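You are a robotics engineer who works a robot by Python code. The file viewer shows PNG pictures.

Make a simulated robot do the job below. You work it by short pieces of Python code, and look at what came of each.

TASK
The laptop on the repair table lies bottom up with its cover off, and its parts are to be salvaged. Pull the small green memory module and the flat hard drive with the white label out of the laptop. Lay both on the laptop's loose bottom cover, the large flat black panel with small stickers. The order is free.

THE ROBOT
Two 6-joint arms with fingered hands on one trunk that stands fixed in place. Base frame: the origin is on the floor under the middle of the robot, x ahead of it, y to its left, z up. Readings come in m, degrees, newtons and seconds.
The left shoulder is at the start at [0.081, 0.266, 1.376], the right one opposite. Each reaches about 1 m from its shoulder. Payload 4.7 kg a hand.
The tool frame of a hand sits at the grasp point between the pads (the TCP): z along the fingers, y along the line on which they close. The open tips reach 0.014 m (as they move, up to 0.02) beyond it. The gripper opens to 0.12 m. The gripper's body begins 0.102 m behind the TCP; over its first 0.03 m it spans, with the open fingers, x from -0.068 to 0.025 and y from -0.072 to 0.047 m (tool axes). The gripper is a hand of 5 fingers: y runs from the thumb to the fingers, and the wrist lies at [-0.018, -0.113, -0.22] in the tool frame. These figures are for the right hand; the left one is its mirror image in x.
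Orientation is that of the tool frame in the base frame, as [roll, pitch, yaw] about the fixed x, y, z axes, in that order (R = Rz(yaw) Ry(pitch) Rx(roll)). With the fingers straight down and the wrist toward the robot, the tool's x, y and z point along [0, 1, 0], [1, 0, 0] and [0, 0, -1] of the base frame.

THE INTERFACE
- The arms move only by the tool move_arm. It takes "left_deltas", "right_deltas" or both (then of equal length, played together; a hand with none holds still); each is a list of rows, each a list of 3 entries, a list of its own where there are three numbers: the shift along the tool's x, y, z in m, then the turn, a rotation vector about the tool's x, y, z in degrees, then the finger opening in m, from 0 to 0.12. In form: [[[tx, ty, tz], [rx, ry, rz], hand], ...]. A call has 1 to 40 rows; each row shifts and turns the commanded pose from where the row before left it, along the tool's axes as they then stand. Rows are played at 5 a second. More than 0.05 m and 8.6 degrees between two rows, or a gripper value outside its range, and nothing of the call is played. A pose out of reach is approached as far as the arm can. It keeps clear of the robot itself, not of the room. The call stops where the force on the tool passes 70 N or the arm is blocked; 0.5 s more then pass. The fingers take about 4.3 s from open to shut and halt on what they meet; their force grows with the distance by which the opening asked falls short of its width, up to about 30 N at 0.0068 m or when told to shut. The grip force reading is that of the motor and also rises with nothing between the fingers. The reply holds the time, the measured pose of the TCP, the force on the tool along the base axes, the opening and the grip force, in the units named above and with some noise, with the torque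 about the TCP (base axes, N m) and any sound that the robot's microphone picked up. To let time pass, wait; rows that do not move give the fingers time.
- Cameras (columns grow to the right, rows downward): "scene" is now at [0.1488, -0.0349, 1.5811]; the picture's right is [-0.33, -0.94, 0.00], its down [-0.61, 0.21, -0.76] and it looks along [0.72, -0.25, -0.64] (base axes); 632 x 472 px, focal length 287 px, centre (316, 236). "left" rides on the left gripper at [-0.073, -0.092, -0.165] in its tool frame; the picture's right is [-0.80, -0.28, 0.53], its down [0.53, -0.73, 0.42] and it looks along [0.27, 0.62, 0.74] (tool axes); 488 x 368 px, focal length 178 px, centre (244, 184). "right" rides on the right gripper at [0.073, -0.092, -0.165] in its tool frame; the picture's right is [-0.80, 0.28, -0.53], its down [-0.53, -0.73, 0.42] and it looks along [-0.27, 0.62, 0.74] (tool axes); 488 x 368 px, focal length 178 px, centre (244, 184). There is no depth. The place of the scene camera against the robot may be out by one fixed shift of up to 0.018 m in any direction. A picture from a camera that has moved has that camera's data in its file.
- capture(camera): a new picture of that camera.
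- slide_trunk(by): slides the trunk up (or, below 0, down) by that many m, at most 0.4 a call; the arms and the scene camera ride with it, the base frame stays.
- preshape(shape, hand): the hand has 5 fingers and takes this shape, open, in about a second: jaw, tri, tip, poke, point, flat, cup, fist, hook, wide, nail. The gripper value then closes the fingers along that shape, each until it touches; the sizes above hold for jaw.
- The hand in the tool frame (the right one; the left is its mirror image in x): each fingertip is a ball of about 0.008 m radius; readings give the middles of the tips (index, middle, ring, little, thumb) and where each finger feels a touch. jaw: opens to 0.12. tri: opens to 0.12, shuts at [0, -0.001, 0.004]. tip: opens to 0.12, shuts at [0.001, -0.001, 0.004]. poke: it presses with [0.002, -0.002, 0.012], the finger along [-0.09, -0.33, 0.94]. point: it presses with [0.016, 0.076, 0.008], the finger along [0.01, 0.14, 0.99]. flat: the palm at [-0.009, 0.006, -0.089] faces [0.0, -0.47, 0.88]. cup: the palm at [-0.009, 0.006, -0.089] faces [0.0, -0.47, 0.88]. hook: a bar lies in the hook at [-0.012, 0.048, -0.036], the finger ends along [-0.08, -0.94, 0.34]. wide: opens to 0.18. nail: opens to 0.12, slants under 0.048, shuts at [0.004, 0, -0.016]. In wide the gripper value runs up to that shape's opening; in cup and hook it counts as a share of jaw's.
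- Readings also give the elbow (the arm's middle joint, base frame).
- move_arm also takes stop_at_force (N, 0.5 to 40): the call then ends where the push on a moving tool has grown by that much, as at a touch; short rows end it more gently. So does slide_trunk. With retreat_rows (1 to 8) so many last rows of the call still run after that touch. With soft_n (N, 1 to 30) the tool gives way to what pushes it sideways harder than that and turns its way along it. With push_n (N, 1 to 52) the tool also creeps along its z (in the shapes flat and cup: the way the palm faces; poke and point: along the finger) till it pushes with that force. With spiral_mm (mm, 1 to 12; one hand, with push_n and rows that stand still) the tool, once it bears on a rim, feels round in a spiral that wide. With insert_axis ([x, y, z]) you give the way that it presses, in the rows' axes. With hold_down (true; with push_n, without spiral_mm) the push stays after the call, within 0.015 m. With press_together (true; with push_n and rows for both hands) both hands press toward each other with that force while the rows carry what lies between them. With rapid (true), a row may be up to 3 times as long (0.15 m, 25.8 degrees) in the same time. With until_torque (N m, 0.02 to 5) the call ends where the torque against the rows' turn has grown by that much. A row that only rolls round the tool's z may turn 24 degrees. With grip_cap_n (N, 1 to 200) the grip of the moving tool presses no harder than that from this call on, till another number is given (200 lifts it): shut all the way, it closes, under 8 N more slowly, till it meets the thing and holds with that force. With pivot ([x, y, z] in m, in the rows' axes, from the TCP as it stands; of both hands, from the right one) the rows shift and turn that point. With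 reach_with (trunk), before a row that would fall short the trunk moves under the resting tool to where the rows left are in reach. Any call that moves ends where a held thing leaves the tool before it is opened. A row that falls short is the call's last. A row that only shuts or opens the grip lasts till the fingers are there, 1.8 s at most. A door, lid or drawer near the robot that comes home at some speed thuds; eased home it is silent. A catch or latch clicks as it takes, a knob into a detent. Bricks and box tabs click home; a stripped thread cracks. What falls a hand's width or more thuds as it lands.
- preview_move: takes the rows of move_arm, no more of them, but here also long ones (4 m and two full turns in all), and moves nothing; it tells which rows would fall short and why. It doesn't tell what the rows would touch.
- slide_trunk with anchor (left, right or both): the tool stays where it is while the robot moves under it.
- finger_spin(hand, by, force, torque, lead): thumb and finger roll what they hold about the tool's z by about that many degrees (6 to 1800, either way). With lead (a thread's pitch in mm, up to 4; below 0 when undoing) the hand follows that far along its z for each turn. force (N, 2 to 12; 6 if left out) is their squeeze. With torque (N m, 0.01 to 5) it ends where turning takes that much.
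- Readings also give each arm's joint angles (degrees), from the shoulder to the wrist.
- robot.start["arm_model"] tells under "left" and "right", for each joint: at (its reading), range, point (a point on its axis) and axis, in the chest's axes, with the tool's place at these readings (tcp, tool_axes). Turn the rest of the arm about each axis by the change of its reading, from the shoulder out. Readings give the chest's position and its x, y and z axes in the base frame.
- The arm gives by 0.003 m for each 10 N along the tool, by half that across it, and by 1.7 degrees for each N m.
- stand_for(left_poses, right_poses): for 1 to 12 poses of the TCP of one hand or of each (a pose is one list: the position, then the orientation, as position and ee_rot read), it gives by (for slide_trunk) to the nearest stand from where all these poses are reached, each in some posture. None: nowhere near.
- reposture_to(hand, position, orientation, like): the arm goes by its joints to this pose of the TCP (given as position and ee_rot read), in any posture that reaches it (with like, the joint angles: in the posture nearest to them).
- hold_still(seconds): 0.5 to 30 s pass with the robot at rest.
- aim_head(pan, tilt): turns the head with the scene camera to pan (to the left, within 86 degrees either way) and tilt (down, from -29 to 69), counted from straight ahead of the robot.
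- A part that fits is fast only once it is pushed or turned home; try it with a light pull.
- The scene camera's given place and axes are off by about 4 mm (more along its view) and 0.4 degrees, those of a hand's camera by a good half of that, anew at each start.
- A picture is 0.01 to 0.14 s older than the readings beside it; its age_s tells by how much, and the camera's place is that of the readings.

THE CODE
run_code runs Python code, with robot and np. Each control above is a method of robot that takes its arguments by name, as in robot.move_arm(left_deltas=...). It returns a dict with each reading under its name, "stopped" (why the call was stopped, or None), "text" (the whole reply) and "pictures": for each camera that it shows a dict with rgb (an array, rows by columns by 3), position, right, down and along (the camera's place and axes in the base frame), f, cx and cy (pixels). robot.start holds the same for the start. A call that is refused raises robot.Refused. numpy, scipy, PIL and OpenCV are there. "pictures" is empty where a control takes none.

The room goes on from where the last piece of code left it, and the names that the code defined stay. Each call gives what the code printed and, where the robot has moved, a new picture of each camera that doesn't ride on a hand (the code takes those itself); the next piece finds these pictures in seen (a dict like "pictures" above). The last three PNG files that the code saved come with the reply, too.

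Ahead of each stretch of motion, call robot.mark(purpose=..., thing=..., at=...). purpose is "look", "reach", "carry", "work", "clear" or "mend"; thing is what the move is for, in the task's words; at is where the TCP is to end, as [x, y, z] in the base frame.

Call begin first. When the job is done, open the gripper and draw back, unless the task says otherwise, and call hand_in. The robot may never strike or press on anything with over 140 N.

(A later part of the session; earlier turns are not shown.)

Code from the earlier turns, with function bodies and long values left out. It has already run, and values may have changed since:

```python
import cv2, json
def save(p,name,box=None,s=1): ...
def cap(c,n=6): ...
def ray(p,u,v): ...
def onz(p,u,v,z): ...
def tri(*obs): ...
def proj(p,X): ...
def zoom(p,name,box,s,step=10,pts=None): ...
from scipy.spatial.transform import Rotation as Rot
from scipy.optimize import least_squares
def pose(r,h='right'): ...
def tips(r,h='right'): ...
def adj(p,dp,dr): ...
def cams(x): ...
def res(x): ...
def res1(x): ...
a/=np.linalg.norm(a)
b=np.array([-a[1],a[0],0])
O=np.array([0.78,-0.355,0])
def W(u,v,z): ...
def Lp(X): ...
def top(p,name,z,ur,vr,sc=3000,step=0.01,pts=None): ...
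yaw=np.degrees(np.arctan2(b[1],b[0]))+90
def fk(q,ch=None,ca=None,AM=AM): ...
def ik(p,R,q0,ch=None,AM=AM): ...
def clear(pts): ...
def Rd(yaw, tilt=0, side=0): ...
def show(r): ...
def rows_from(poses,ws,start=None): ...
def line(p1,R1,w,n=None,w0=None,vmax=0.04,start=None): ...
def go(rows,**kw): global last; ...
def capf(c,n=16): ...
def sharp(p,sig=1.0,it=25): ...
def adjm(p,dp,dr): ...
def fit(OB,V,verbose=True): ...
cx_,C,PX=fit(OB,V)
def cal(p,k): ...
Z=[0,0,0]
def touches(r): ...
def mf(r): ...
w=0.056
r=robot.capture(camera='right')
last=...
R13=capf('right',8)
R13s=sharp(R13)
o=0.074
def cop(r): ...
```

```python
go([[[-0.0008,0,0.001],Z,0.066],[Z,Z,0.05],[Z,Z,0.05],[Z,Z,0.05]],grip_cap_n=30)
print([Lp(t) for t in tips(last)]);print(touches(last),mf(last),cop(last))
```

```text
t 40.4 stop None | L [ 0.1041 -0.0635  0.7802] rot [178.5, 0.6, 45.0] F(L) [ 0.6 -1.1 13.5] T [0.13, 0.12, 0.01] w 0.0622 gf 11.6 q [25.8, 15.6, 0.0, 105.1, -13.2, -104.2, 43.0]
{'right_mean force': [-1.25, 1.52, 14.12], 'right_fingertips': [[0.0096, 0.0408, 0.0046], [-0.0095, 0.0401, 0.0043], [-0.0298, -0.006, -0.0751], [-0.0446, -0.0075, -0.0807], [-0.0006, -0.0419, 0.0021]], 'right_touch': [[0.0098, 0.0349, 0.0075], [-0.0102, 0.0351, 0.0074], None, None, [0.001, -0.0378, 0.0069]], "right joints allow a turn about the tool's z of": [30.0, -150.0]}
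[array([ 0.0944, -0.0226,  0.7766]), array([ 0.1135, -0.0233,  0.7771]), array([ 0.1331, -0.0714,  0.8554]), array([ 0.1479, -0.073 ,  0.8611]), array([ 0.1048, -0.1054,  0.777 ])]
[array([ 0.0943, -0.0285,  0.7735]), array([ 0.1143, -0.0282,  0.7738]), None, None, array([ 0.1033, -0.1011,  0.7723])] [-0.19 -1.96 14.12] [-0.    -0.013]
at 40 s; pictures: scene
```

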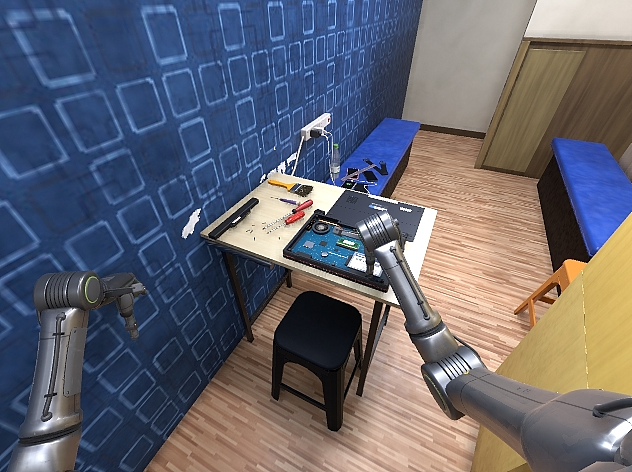

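```python
go([[[0,-0.001,0],Z,0.0],[Z,Z,0.0]])
print([Lp(t) for t in tips(last)]);print(touches(last),mf(last),cop(last))
```

```text
t 40.9 stop None | L [ 0.1041 -0.0637  0.7802] rot [178.5, 0.7, 45.0] F(L) [ 0.6  0.8 13.5] T [0.12, 0.11, 0.03] w 0.0627 gf 11.4 q [25.8, 15.6, 0.0, 105.1, -13.3, -104.3, 42.9]
{'right_fingertips': [[0.0096, 0.0408, 0.0046], [-0.0096, 0.041, 0.0045], [-0.0289, -0.0066, -0.0726], [-0.043, -0.0077, -0.0799], [-0.0006, -0.0419, 0.0021]], 'right_touch': [[0.0102, 0.0347, 0.007], [-0.01, 0.035, 0.0067], None, None, [0.0012, -0.0378, 0.0062]], "right joints allow a turn about the tool's z of": [30.0, -150.0]}
[array([ 0.0944, -0.0228,  0.7766]), array([ 0.1136, -0.0225,  0.7769]), array([ 0.1321, -0.0721,  0.853 ]), array([ 0.1461, -0.0734,  0.8604]), array([ 0.1048, -0.1055,  0.777 ])]
[array([ 0.0939, -0.0288,  0.774 ]), array([ 0.1141, -0.0285,  0.7745]), None, None, array([ 0.1031, -0.1013,  0.773 ])] [ 0.56  0.85 13.5 ] [-0.    -0.012]
at 41 s; pictures: scene
```

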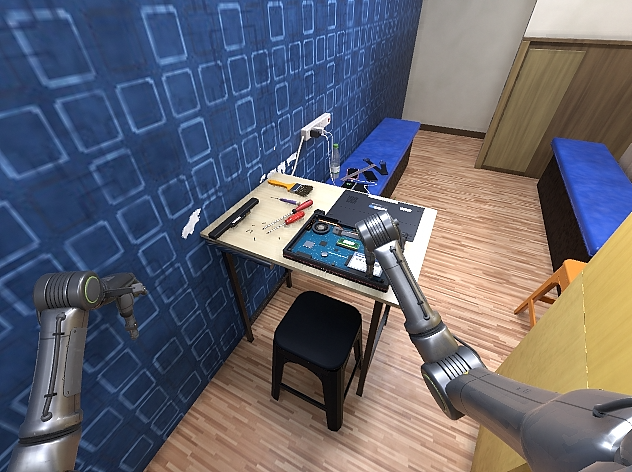

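```python
robot.mark(purpose='work',thing='hard drive',at=list(map(float,W(0.104,-0.064,0.787))))
w=0.05
go([[[0,0,-0.006],Z,w],[[0,0,-0.008],Z,w]])
print(touches(last),mf(last))
go([[Z,Z,w],[Z,Z,w]])
print(touches(last),mf(last))
R14=capf('right',8);R14s=sharp(R14);r14=last
top(cal(R14s,'R'),'r2.png',0.7745,(-0.06,0.18),(-0.15,0.06),4500);
```

```text
t 42.0 stop None | L [ 0.107  -0.0666  0.7861] rot [178.7, 0.9, 44.9] F(L) [-1.3  0.4  0.9] T [0.05, 0.02, -0.01] w 0.0556 gf 8.7 q [26.1, 15.8, 0.0, 106.2, -13.2, -105.8, 42.6]
{'right_fingertips': [[0.0106, 0.0379, 0.0039], [-0.01, 0.0391, 0.0056], [-0.0299, -0.008, -0.0714], [-0.0425, -0.0074, -0.0784], [0.0008, -0.0314, 0.0031]], 'right_touch': [None, [-0.0059, 0.0366, 0.0143], None, None, [-0.0016, -0.032, 0.0121]], "right joints allow a turn about the tool's z of": [20.0, -150.0]}
[None, array([ 0.1131, -0.0296,  0.7727]), None, None, array([ 0.1088, -0.0983,  0.7733])] [-1.34  0.35  0.9 ]
t 43.1 stop None | L [ 0.1069 -0.0667  0.7863] rot [178.8, 0.8, 44.8] F(L) [0.6 0.4 1.5] T [0.06, 0.11, -0.06] w 0.0531 gf 12.9 q [26.2, 15.7, 0.0, 106.1, -13.3, -105.9, 42.6]
{'right_mean force': [0.5, -0.22, 1.22], 'right_fingertips': [[0.0092, 0.0357, 0.0051], [-0.01, 0.0391, 0.0056], [-0.0301, -0.0059, -0.0762], [-0.0441, -0.0067, -0.0826], [0.0003, -0.0314, 0.0031]], 'right_touch': [[0.0151, 0.0366, 0.0138], [-0.0051, 0.0368, 0.014], None, None, [-0.0043, -0.0338, 0.0123]], "right joints allow a turn about the tool's z of": [20.0, -150.0]}
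[array([ 0.092 , -0.0298,  0.7731]), array([ 0.1122, -0.0296,  0.7731]), None, None, array([ 0.1113, -0.1002,  0.7734])] [-0.2   0.51  1.22]
at 43 s; pictures: scene, r2.png
```

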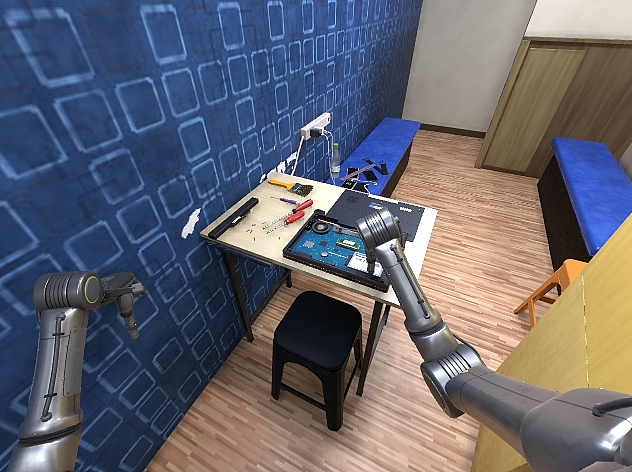

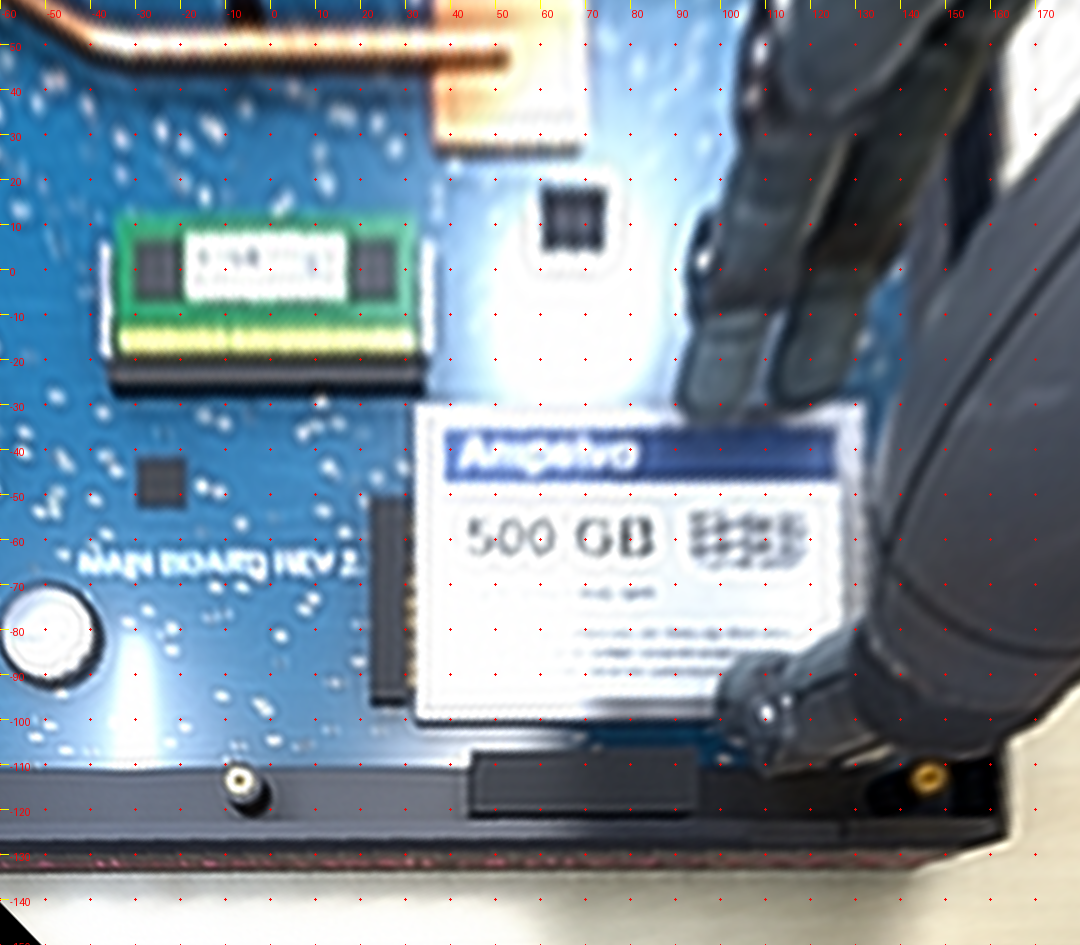

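```python
go([[[0,0,0.0015],Z,0.05],[Z,Z,0.044],[Z,Z,0.044],[Z,Z,0.044]])
print(touches(last),mf(last))
```

```text
t 44.6 stop None | L [ 0.1064 -0.0666  0.7863] rot [178.8, 0.7, 44.7] F(L) [-0.6  0.4  3.4] T [0.08, 0.01, -0.14] w 0.0504 gf 28.8 q [26.3, 15.7, 0.0, 106.0, -13.3, -105.8, 42.8]
{'right_mean force': [0.63, -0.52, 4.27], 'right_fingertips': [[0.0101, 0.0345, 0.005], [-0.0101, 0.0384, 0.005], [-0.0299, -0.0054, -0.0776], [-0.0436, -0.007, -0.0833], [0.0003, -0.0314, 0.0031]], 'right_touch': [[0.0142, 0.0377, 0.0144], [-0.0056, 0.0375, 0.0143], None, None, [-0.0047, -0.0329, 0.0141]], "right joints allow a turn about the tool's z of": [20.0, -150.0]}
[array([ 0.0925, -0.0285,  0.7725]), array([ 0.1123, -0.0288,  0.7729]), None, None, array([ 0.1112, -0.0992,  0.7716])] [-0.08  0.81  4.27]
at 45 s; pictures: scene
```

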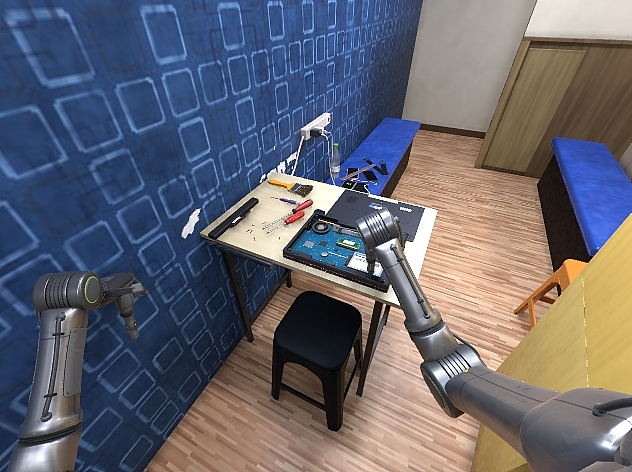

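```python
w=0.044
go([[[0,0,-0.002],Z,w],[[0,0,-0.0015],Z,w],[[0,0,-0.001],Z,w],[Z,Z,w],[Z,Z,w]])
print(touches(last),mf(last))
R15=capf('right',8);R15s=sharp(R15);r15=last
top(cal(R15s,'R'),'r2.png',0.7745,(-0.06,0.18),(-0.15,0.06),4500);
```

```text
t 46.0 stop None | L [ 0.1067 -0.0662  0.7865] rot [178.8, 0.8, 44.8] F(L) [-0.9  0.8 -5.4] T [0.01, 0.03, -0.06] w 0.0497 gf 25.6 q [26.3, 15.8, 0.0, 106.2, -13.3, -106.0, 42.7]
{'right_mean force': [1.64, 0.01, -4.38], 'right_fingertips': [[0.0101, 0.0345, 0.005], [-0.0101, 0.0384, 0.005], [-0.0295, -0.0055, -0.0779], [-0.0436, -0.007, -0.0833], [0.0003, -0.0314, 0.0031]], 'right_touch': [[0.0152, 0.0365, 0.0135], [-0.0053, 0.0361, 0.0141], None, None, [-0.0053, -0.034, 0.0127]], "right joints allow a turn about the tool's z of": [20.0, -150.0]}
[array([ 0.0917, -0.0294,  0.7736]), array([ 0.1122, -0.0298,  0.7732]), None, None, array([ 0.1121, -0.0999,  0.7732])] [-1.17  1.15 -4.38]
at 46 s; pictures: scene, r2.png
```

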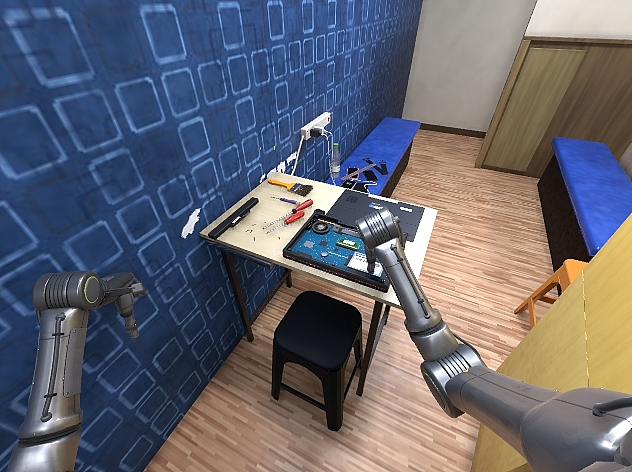

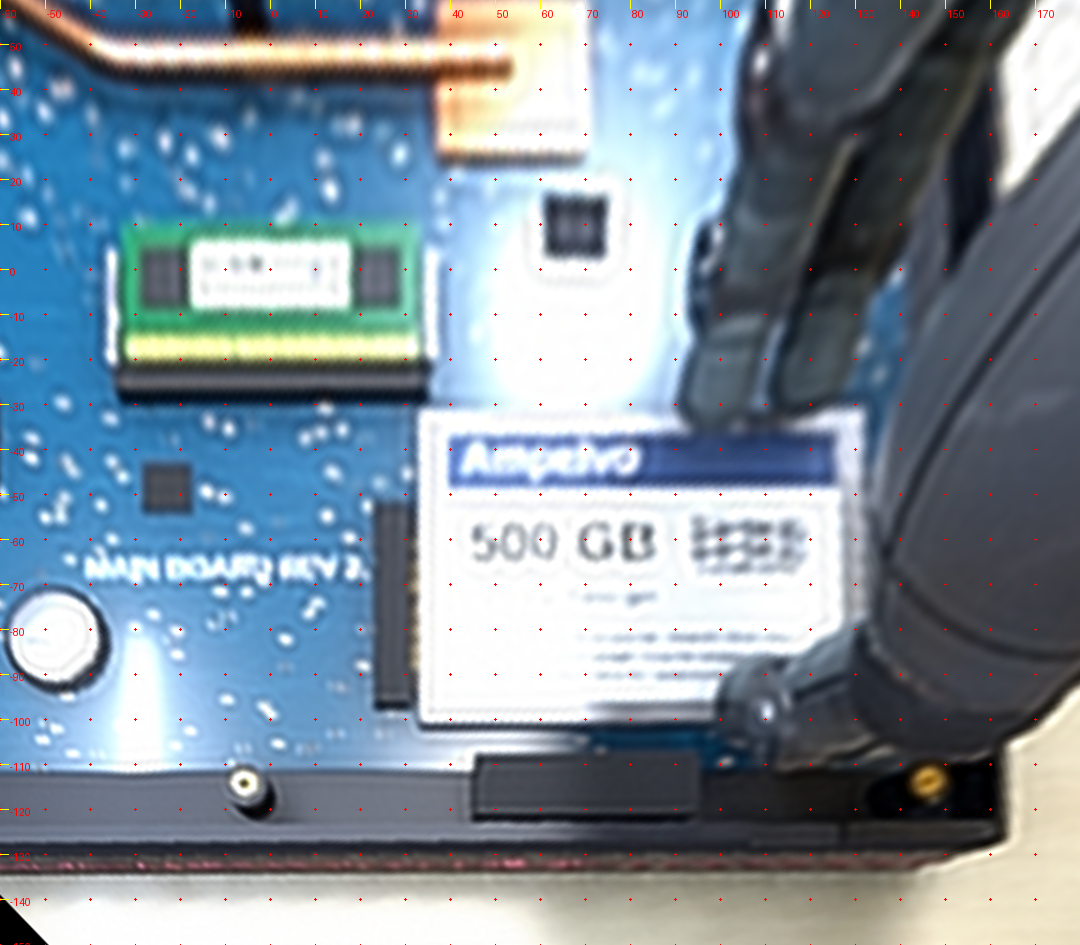

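```python
w=0.040
go([[[0.0005,0.0005,-0.001],Z,w],[[0,0,-0.001],Z,w],[Z,Z,w],[Z,Z,w]])
print(touches(last),mf(last),cop(last))
R16=capf('right',8);R16s=sharp(R16);r16=last
top(cal(R16s,'R'),'r2.png',0.7745,(-0.06,0.18),(-0.15,0.06),4500);
```

```text
t 46.9 stop None | L [ 0.1059 -0.0651  0.79  ] rot [178.7, 1.1, 44.9] F(L) [ 0.4  0.5 -0.9] T [0.01, 0.04, 0.02] w 0.0482 gf 29.9 q [26.7, 15.9, 0.0, 106.2, -13.2, -106.4, 42.4]
{'right_mean force': [0.14, -0.04, -1.12], 'right_fingertips': [[0.0101, 0.0345, 0.005], [-0.0101, 0.0384, 0.005], [-0.0295, -0.0055, -0.0779], [-0.0436, -0.007, -0.0833], [-0.0012, -0.0309, 0.0033]], 'right_touch': [[0.0148, 0.0359, 0.0143], [-0.0093, 0.0354, 0.0139], None, None, [-0.0067, -0.0331, 0.0127]], "right joints allow a turn about the tool's z of": [20.0, -150.0], 'heard': 'pop'}
[array([ 0.0913, -0.0289,  0.7762]), array([ 0.1154, -0.0294,  0.7771]), None, None, array([ 0.1129, -0.0979,  0.7767])] [-0.07  0.13 -1.12] [-0.024  0.039]
at 47 s; pictures: scene, r2.png
```

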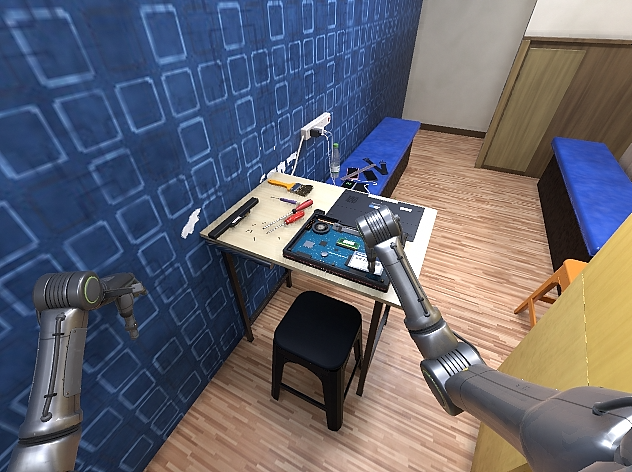

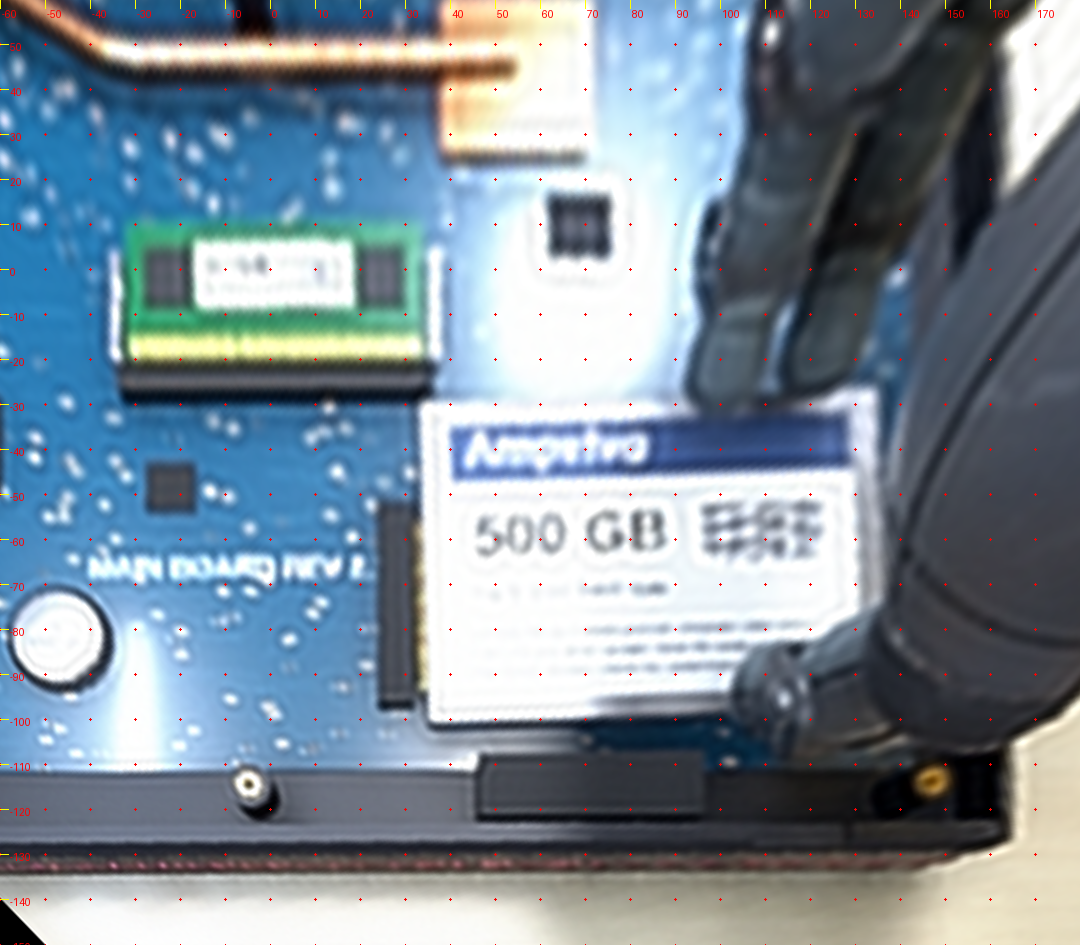

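```python
def gray(p): return cv2.cvtColor(p['rgb'],cv2.COLOR_RGB2GRAY).astype(np.float32)
# track the drive in the hand camera against the picture taken before it came free
ref=cal(R15,'R')
gu,gv=np.meshgrid(np.arange(0.036,0.122,0.001),np.arange(-0.084,-0.036,0.001))
GP=O+gu.reshape(-1,1)*a+gv.reshape(-1,1)*b+[0,0,0.7742]
from scipy.ndimage import map_coordinates
def projN(p,X):
    d=X-p['position'];z=d@p['along'];return np.c_[p['cx']+p['f']*(d@p['right'])/z,p['cy']+p['f']*(d@p['down'])/z]
def samp(g,uv): return map_coordinates(g,[uv[:,1]-.5,uv[:,0]-.5],order=1,mode='nearest')
def hp(p): 
    g=gray(p);return g-cv2.GaussianBlur(g,(0,0),4)
T0=samp(hp(ref),projN(ref,GP));cen=W(0.106,-0.065,0.7742);AB=np.array([a,b,[0,0,1]]).T
def track(p,x0=np.zeros(6)):
    g=hp(p)
    def f(x):
        X=(GP-cen)@Rot.from_rotvec(AB@np.radians(x[3:])).as_matrix().T+cen+AB@x[:3]/1000
        s=samp(g,projN(ref,X));return np.r_[s/s.std()-T0/T0.std(),x[:3]*1.0]
    s=least_squares(f,x0+0.01,diff_step=None,jac='3-point');return s.x.round(2),round(s.cost,1)
print(track(R16))
robot.mark(purpose='carry',thing='hard drive',at=list(map(float,W(0.125,0.19,0.773))))
go([[[0,0,-0.002],Z,w],[[0,0,-0.003],Z,w],[[0,0,-0.003],Z,w],[[0,0,-0.002],Z,w]])
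print(touches(last),mf(last),cop(last))
R17=capf('right',6);r17=last;print(track(R17))
zoom(sharp(R15),'r0.png',(110,110,310,310),4)
zoom(sharp(R17),'r.png',(110,110,310,310),4)
```

```text
(array([ 0.63, -0.31,  0.44, -0.11, -0.39,  1.32]), np.float64(79.0))
t 48.4 stop None | L [ 0.1048 -0.0662  0.7998] rot [178.7, 1.1, 44.9] F(L) [ 0.4 -0.4 -0.8] T [0.01, 0.0, -0.04] w 0.0482 gf 30.0 q [27.4, 16.3, 0.0, 107.1, -12.9, -107.9, 42.2]
{'right_fingertips': [[0.0101, 0.0345, 0.005], [-0.0101, 0.0384, 0.005], [-0.0295, -0.0055, -0.0779], [-0.0436, -0.007, -0.0833], [-0.0012, -0.0309, 0.0033]], 'right_touch': [[0.0149, 0.0358, 0.0144], [-0.0101, 0.036, 0.0139], None, None, [-0.0073, -0.0322, 0.0127]], "right joints allow a turn about the tool's z of": [20.0, -150.0]}
[array([ 0.0902, -0.0301,  0.7859]), array([ 0.1151, -0.0299,  0.7869]), None, None, array([ 0.1124, -0.0981,  0.7865])] [ 0.35 -0.35 -0.8 ] [0.009 0.009]
(array([ 0.62, -0.32,  0.45, -0.12, -0.44,  1.28]), np.float64(76.5))
at 48 s; pictures: scene, r0.png, r.png
```

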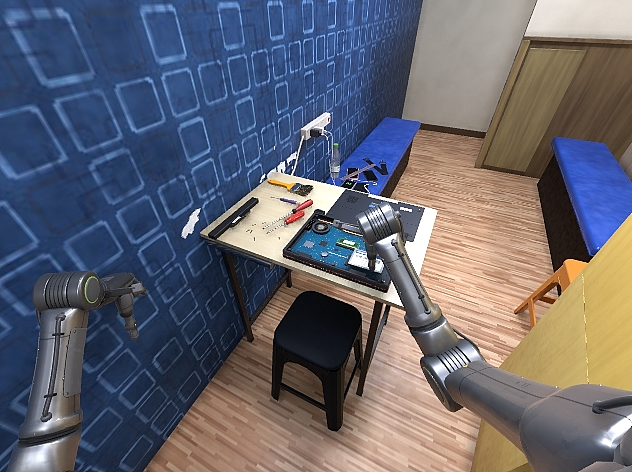

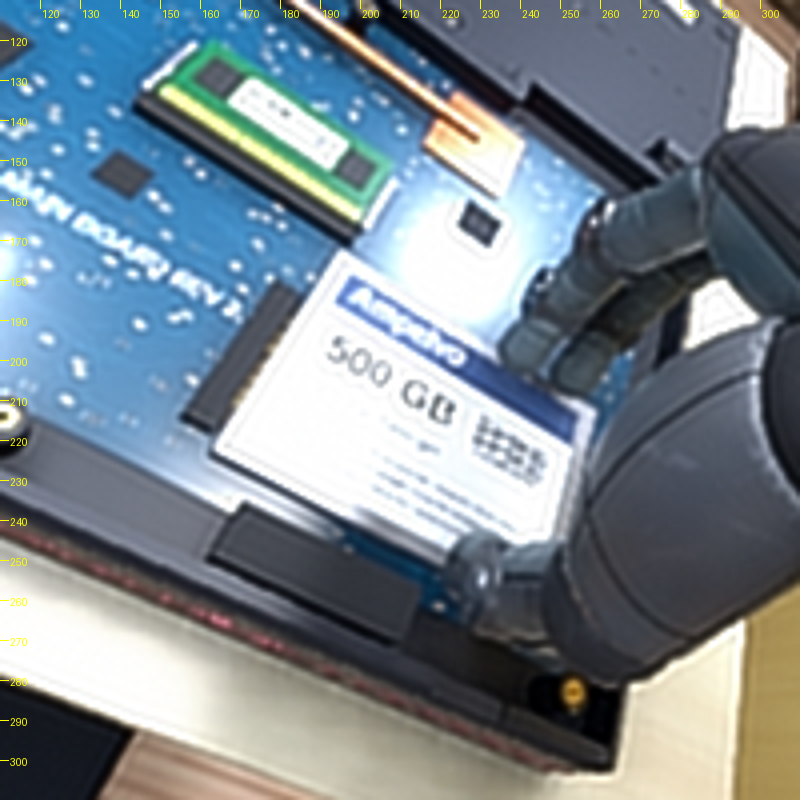

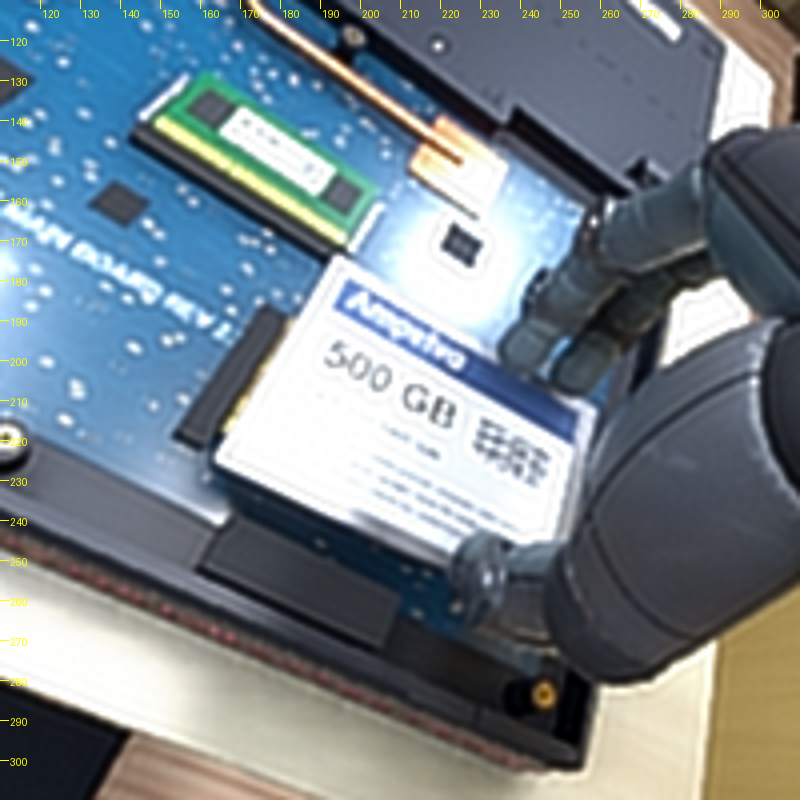

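```python
ch=np.array(last['chest position']);print(ch)
q=last['right_joint angles']
for u,v,z,y in [(0.13,0.195,.772,yaw),(0.13,0.21,.772,yaw),(0.0,0.17,.745,yaw),(0.0,0.17,.745,yaw+20),(0.0,0.16,.745,yaw+20),(0.0,0.0,.765,yaw)]:
  for dz in [0,-0.05]:
    qq,e=ik(W(u,v,z),Rd(y),q,ch+[0,0,dz]);pts=fk(qq,ch+[0,0,dz])[2];print(dz,u,v,round(y),qq.round(0),round(e,1),Lp(pts[3]))
top(cal(sharp(R17),'R'),'r.png',0.753,(-0.17,0.24),(0.04,0.37),2500,0.02);
top(C['S0'],'s.png',0.753,(-0.17,0.24),(0.04,0.37),2500,0.02);
```

```text
[ 0.0047 -0.0002  1.1729]
0 0.13 0.195 45 [ 48.  33.   0.  46.   5. -68.  39.] 0.0 [ 0.3282 -0.1914  0.9742]
-0.05 0.13 0.195 45 [ 49.  35.   0.  52.   7. -75.  38.] 0.0 [ 0.3336 -0.1827  0.9374]
0 0.13 0.21 45 [ 51.  34.   0.  39.   6. -64.  38.] 0.0 [ 0.3162 -0.1846  0.993 ]
-0.05 0.13 0.21 45 [ 51.  35.   0.  46.   7. -72.  37.] 0.0 [ 0.3236 -0.1772  0.9536]
0 0.0 0.17 45 [ 66.  23.   0.  10.  -8. -49.  48.] 5.6 [ 0.1959 -0.2109  1.0612]
-0.05 0.0 0.17 45 [ 64.  24.   0.  24.  -5. -61.  45.] 0.0 [ 0.211  -0.2059  0.999 ]
0 0.0 0.17 65 [ 62.  26.   0.  16.   9. -46.  19.] 0.0 [ 0.2233 -0.2007  1.044 ]
-0.05 0.0 0.17 65 [ 59.  27.   0.  32.  10. -59.  21.] 0.0 [ 0.2454 -0.1974  0.9742]
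0 0.0 0.16 65 [ 57.  25.   0.  28.   9. -53.  22.] 0.0 [ 0.2414 -0.2068  1.0089]
-0.05 0.0 0.16 65 [ 56.  27.   0.  38.   9. -62.  22.] 0.0 [ 0.2534 -0.2016  0.9573]
0 0.0 0.0 45 [ 40.  13.   0.  77. -14. -91.  47.] 0.0 [ 0.2638 -0.3002  0.8758]
-0.05 0.0 0.0 45 [ 42.  15.   0.  81. -12. -97.  46.] 0.0 [ 0.2578 -0.285   0.8427]
at 48 s; pictures: r.png, s.png
```

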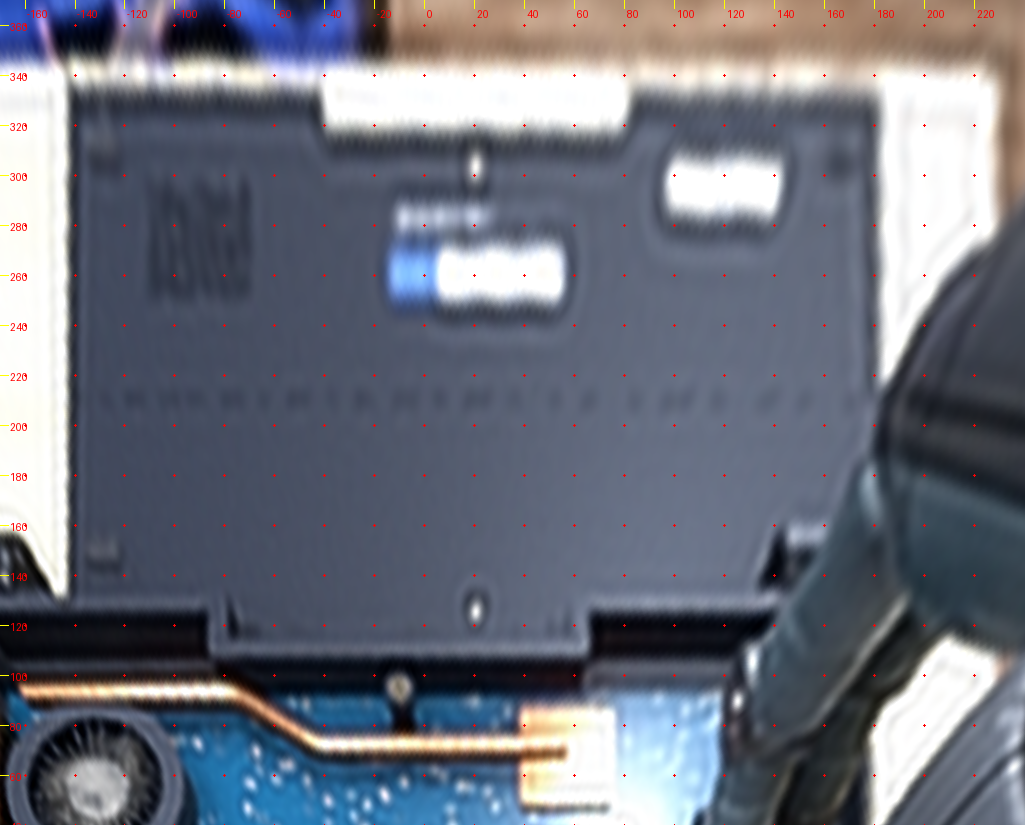

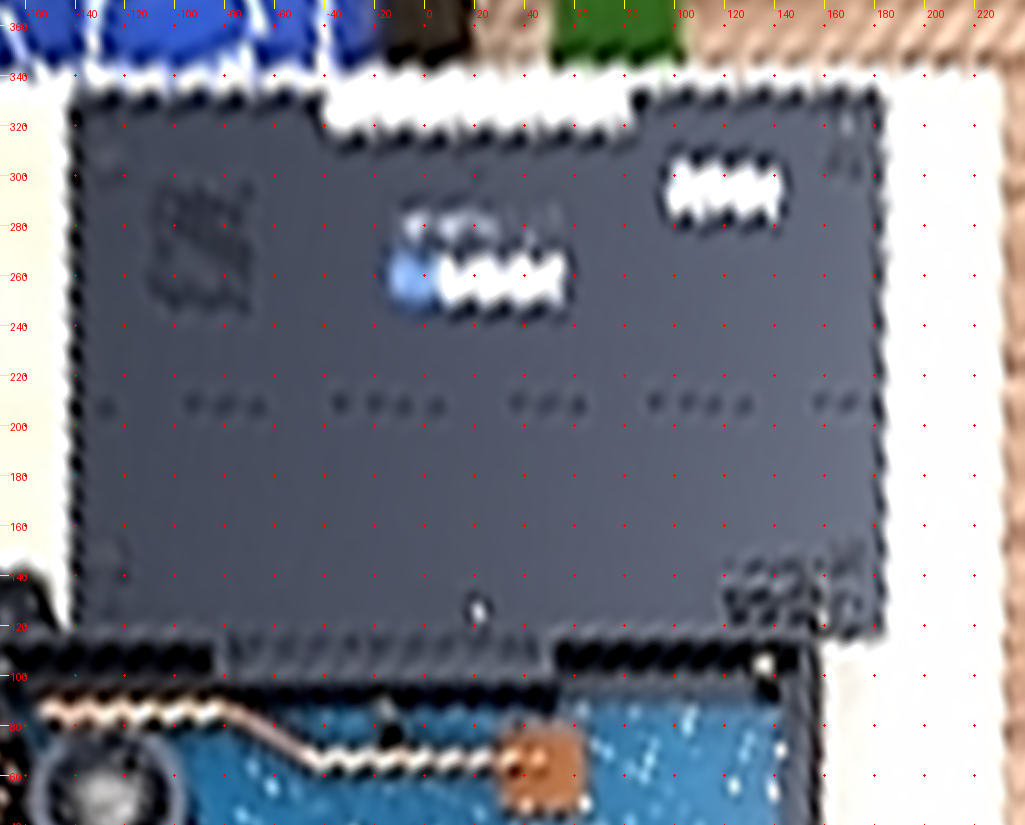

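```python
def sm(t): t=np.clip(t,0,1);return 3*t**2-2*t**3
def arc(u,v,z,zt,R1,ws,n,up=0.3,dn=0.3,h0=0.05,h1=0.88):
    p,R=pose(last);L=Lp(p);rv=Rot.from_matrix(R.T@R1).as_rotvec();ps=[]
    for t in np.arange(1,n+1)/n:
        s=sm((t-h0)/(h1-h0));zz=L[2]+(zt-L[2])*sm(t/up)+(z-zt)*sm((t-1+dn)/dn)
        ps.append((W(L[0]+(u-L[0])*s,L[1]+(v-L[1])*s,zz),R@Rot.from_rotvec(rv*s).as_matrix()))
    return rows_from(ps,[ws]*n if np.isscalar(ws) else ws)
p,R=pose(last)
Rt=Rot.from_euler('z',-1.3,degrees=True).as_matrix()@R
robot.mark(purpose='carry',thing='hard drive',at=list(map(float,W(0.137,0.205,0.774))))
rows=arc(0.137,0.205,0.786,0.818,Rt,w,22,dn=0.27)
pv=robot.preview_move(right_deltas=rows)['text'];print(pv)
assert 'every row' in pv
go(rows)
print(touches(last),mf(last))
R18=capf('right',6);r18=last;print(track(R18))
save(sharp(R18),'r.png',None,2)
```

```text
every row is in reach
right fingertips at the last pose, as now bent (base frame): [[0.859, -0.615, 0.783], [0.846, -0.631, 0.784], [0.802, -0.612, 0.866], [0.79, -0.62, 0.871], [0.805, -0.575, 0.784]]
t 53.8 stop None | L [0.1372 0.2041 0.7884] rot [178.8, 0.9, 43.5] F(L) [-0.7  0.3 -1.6] T [-0.01, 0.02, 0.01] w 0.0483 gf 29.9 q [47.7, 34.2, 0.0, 49.2, 4.2, -70.9, 39.8]
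{'right_fingertips': [[0.0095, 0.0337, 0.0052], [-0.0101, 0.0384, 0.005], [-0.0295, -0.0055, -0.0779], [-0.0436, -0.007, -0.0833], [-0.0012, -0.0309, 0.0033]], 'right_touch': [[0.0147, 0.0354, 0.0145], [-0.0094, 0.036, 0.0133], None, None, [-0.006, -0.0338, 0.0128]], "right joints allow a turn about the tool's z of": [30.0, -60.0]}
[array([0.1235, 0.2401, 0.7744]), array([0.1476, 0.2401, 0.776 ]), None, None, array([0.1426, 0.1704, 0.775 ])] [-0.71  0.28 -1.6 ]
(array([ 0.69, -0.16,  0.45, -0.82, -0.83,  1.14]), np.float64(111.9))
at 54 s; pictures: scene, r.png
```

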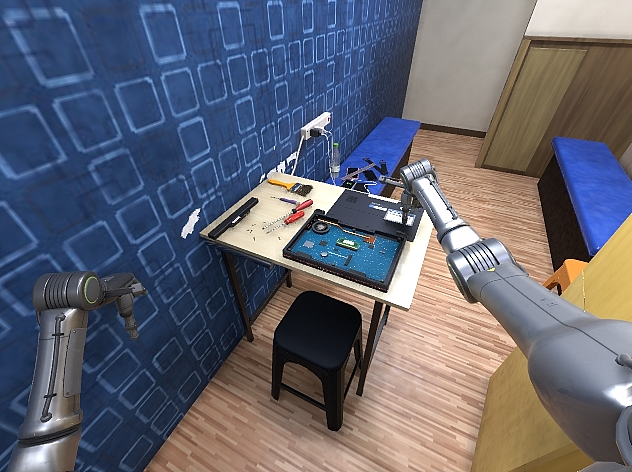

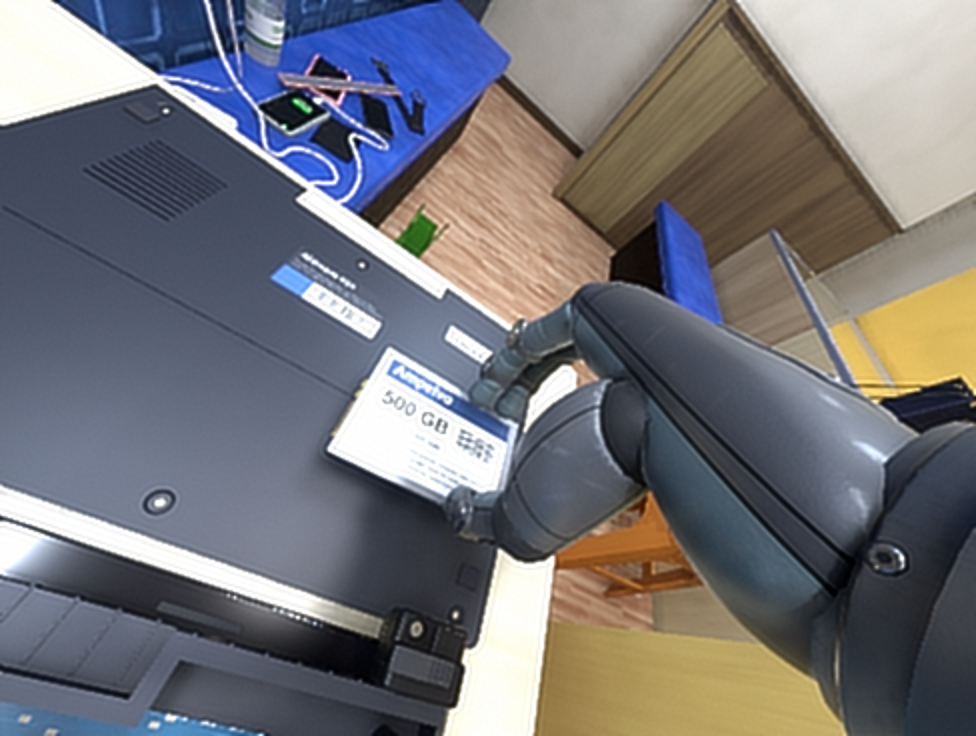

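```python
def down(ds,w):
    p,R=pose(last);return [[list(map(float,R.T@np.array([0,0,-d]))),Z,w] for d in ds]
go(down([0.004,0.003,0.002,0.002]+[0.001]*10,w),stop_at_force=2.5)
print(touches(last),mf(last),cop(last))
R19=capf('right',6);r19=last;print(track(R19))
top(cal(sharp(R19),'R'),'r.png',0.753,(-0.17,0.24),(0.04,0.37),2500,0.02);
```

```text
t 57.0 stop stopped in row 13 (right hand): the force on the tool changed by as much as was asked; the commanded pose now lies on the row's line, as far along as the tool got | L [0.1365 0.2048 0.7708] rot [178.8, 0.9, 43.5] F(L) [-1.5  0.1  0. ] T [0.01, 0.0, 0.0] w 0.0486 gf 30.3 q [47.4, 33.5, 0.0, 47.2, 3.6, -68.6, 40.2]
{'right_fingertips': [[0.0095, 0.0337, 0.0052], [-0.0101, 0.0384, 0.005], [-0.0295, -0.0055, -0.0779], [-0.0436, -0.007, -0.0833], [-0.0012, -0.0309, 0.0033]], 'right_touch': [[0.0157, 0.0355, 0.0143], [-0.0105, 0.0369, 0.0136], None, None, [-0.0068, -0.0326, 0.0128]], "right joints allow a turn about the tool's z of": [30.0, -60.0], 'stopped in row 13 (right hand)': "the force on the tool changed by as much as was asked; the commanded pose now lies on the row's line, as far along as the tool got"}
code29:7: RuntimeWarning: divide by zero encountered in scalar divide
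  T=np.array(r['right_torque']);F=r['right_ft_force'][2];return np.round([-(T@b)/F,(T@a)/F],3)
[array([0.1219, 0.241 , 0.757 ]), array([0.1481, 0.2417, 0.7581]), None, None, array([0.1428, 0.1723, 0.7574])] [-1.49  0.07  0.  ] [-inf -inf]
(array([ 0.76, -0.15,  0.41, -0.8 , -0.69,  1.22]), np.float64(113.0))
at 57 s; pictures: scene, r.png
```

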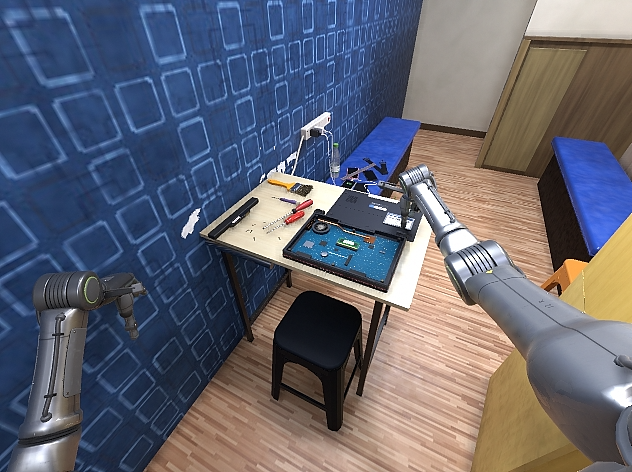

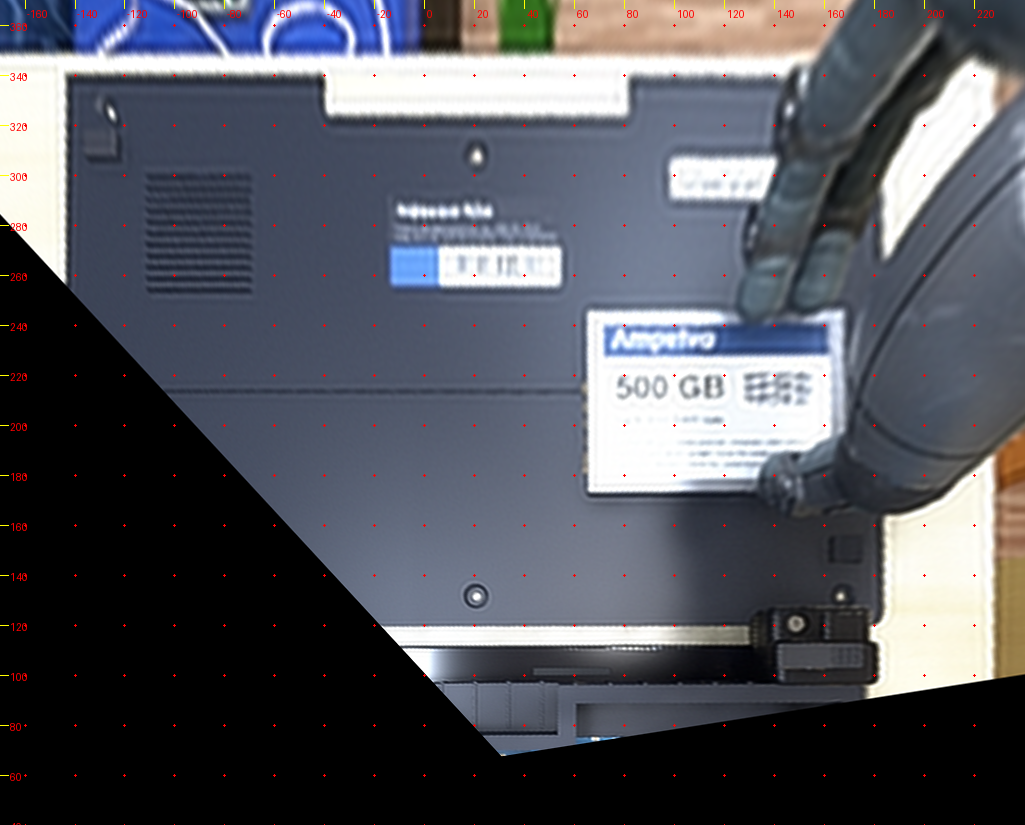

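```python
robot.mark(purpose='clear',thing='hard drive',at=list(map(float,W(0.137,0.205,0.80))))
go([[Z,Z,0.068]]+down([-0.004,-0.010,-0.012],0.068))
robot.mark(purpose='reach',thing='memory module',at=list(map(float,W(0.0,-0.003,0.783))))
rows=arc(0.045,0.065,0.812,0.816,Rd(yaw),np.linspace(0.068,0.04,10),10,up=0.3,dn=0.3,h0=-0.001,h1=1.0)
go(rows)
R20=capf('right',16);R20s=sharp(R20);r20=last
save(R20s,'r.png',None,2)
top(cal(R20s,'R'),'r2.png',0.771,(-0.06,0.06),(-0.05,0.04),9000,0.005);
top(cal(sharp(R15),'R'),'r3.png',0.771,(-0.06,0.06),(-0.05,0.04),9000,0.005);
```

```text
t 59.1 stop None | L [0.1372 0.2044 0.7971] rot [178.8, 0.9, 43.5] F(L) [-0.3 -0.6 -0.5] T [-0.01, -0.03, 0.01] w 0.0681 gf 0.0 q [47.7, 34.5, 0.0, 50.5, 4.5, -72.2, 39.7]
{'right_fingertips': [[0.0109, 0.0431, 0.0046], [-0.0098, 0.0431, 0.0047], [-0.0302, -0.008, -0.0654], [-0.0428, -0.0093, -0.073], [-0.0002, -0.044, 0.0024]], "right joints allow a turn about the tool's z of": [30.0, -60.0]}
t 61.9 stop None | L [0.0452 0.0661 0.8113] rot [-180.0, -0.1, 44.9] F(L) [-0.4  0.8 -0.5] T [0.0, 0.0, 0.0] w 0.0395 gf 0.0 q [42.2, 22.9, 0.0, 76.1, -4.2, -92.3, 45.1]
{'right_fingertips': [[0.01, 0.0282, 0.0047], [-0.0105, 0.0288, 0.005], [-0.0302, -0.008, -0.0654], [-0.043, -0.0102, -0.0738], [0.0003, -0.0287, 0.0029]], "right joints allow a turn about the tool's z of": [70.0, -110.0]}
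at 62 s; pictures: scene, r.png, r2.png, r3.png
```

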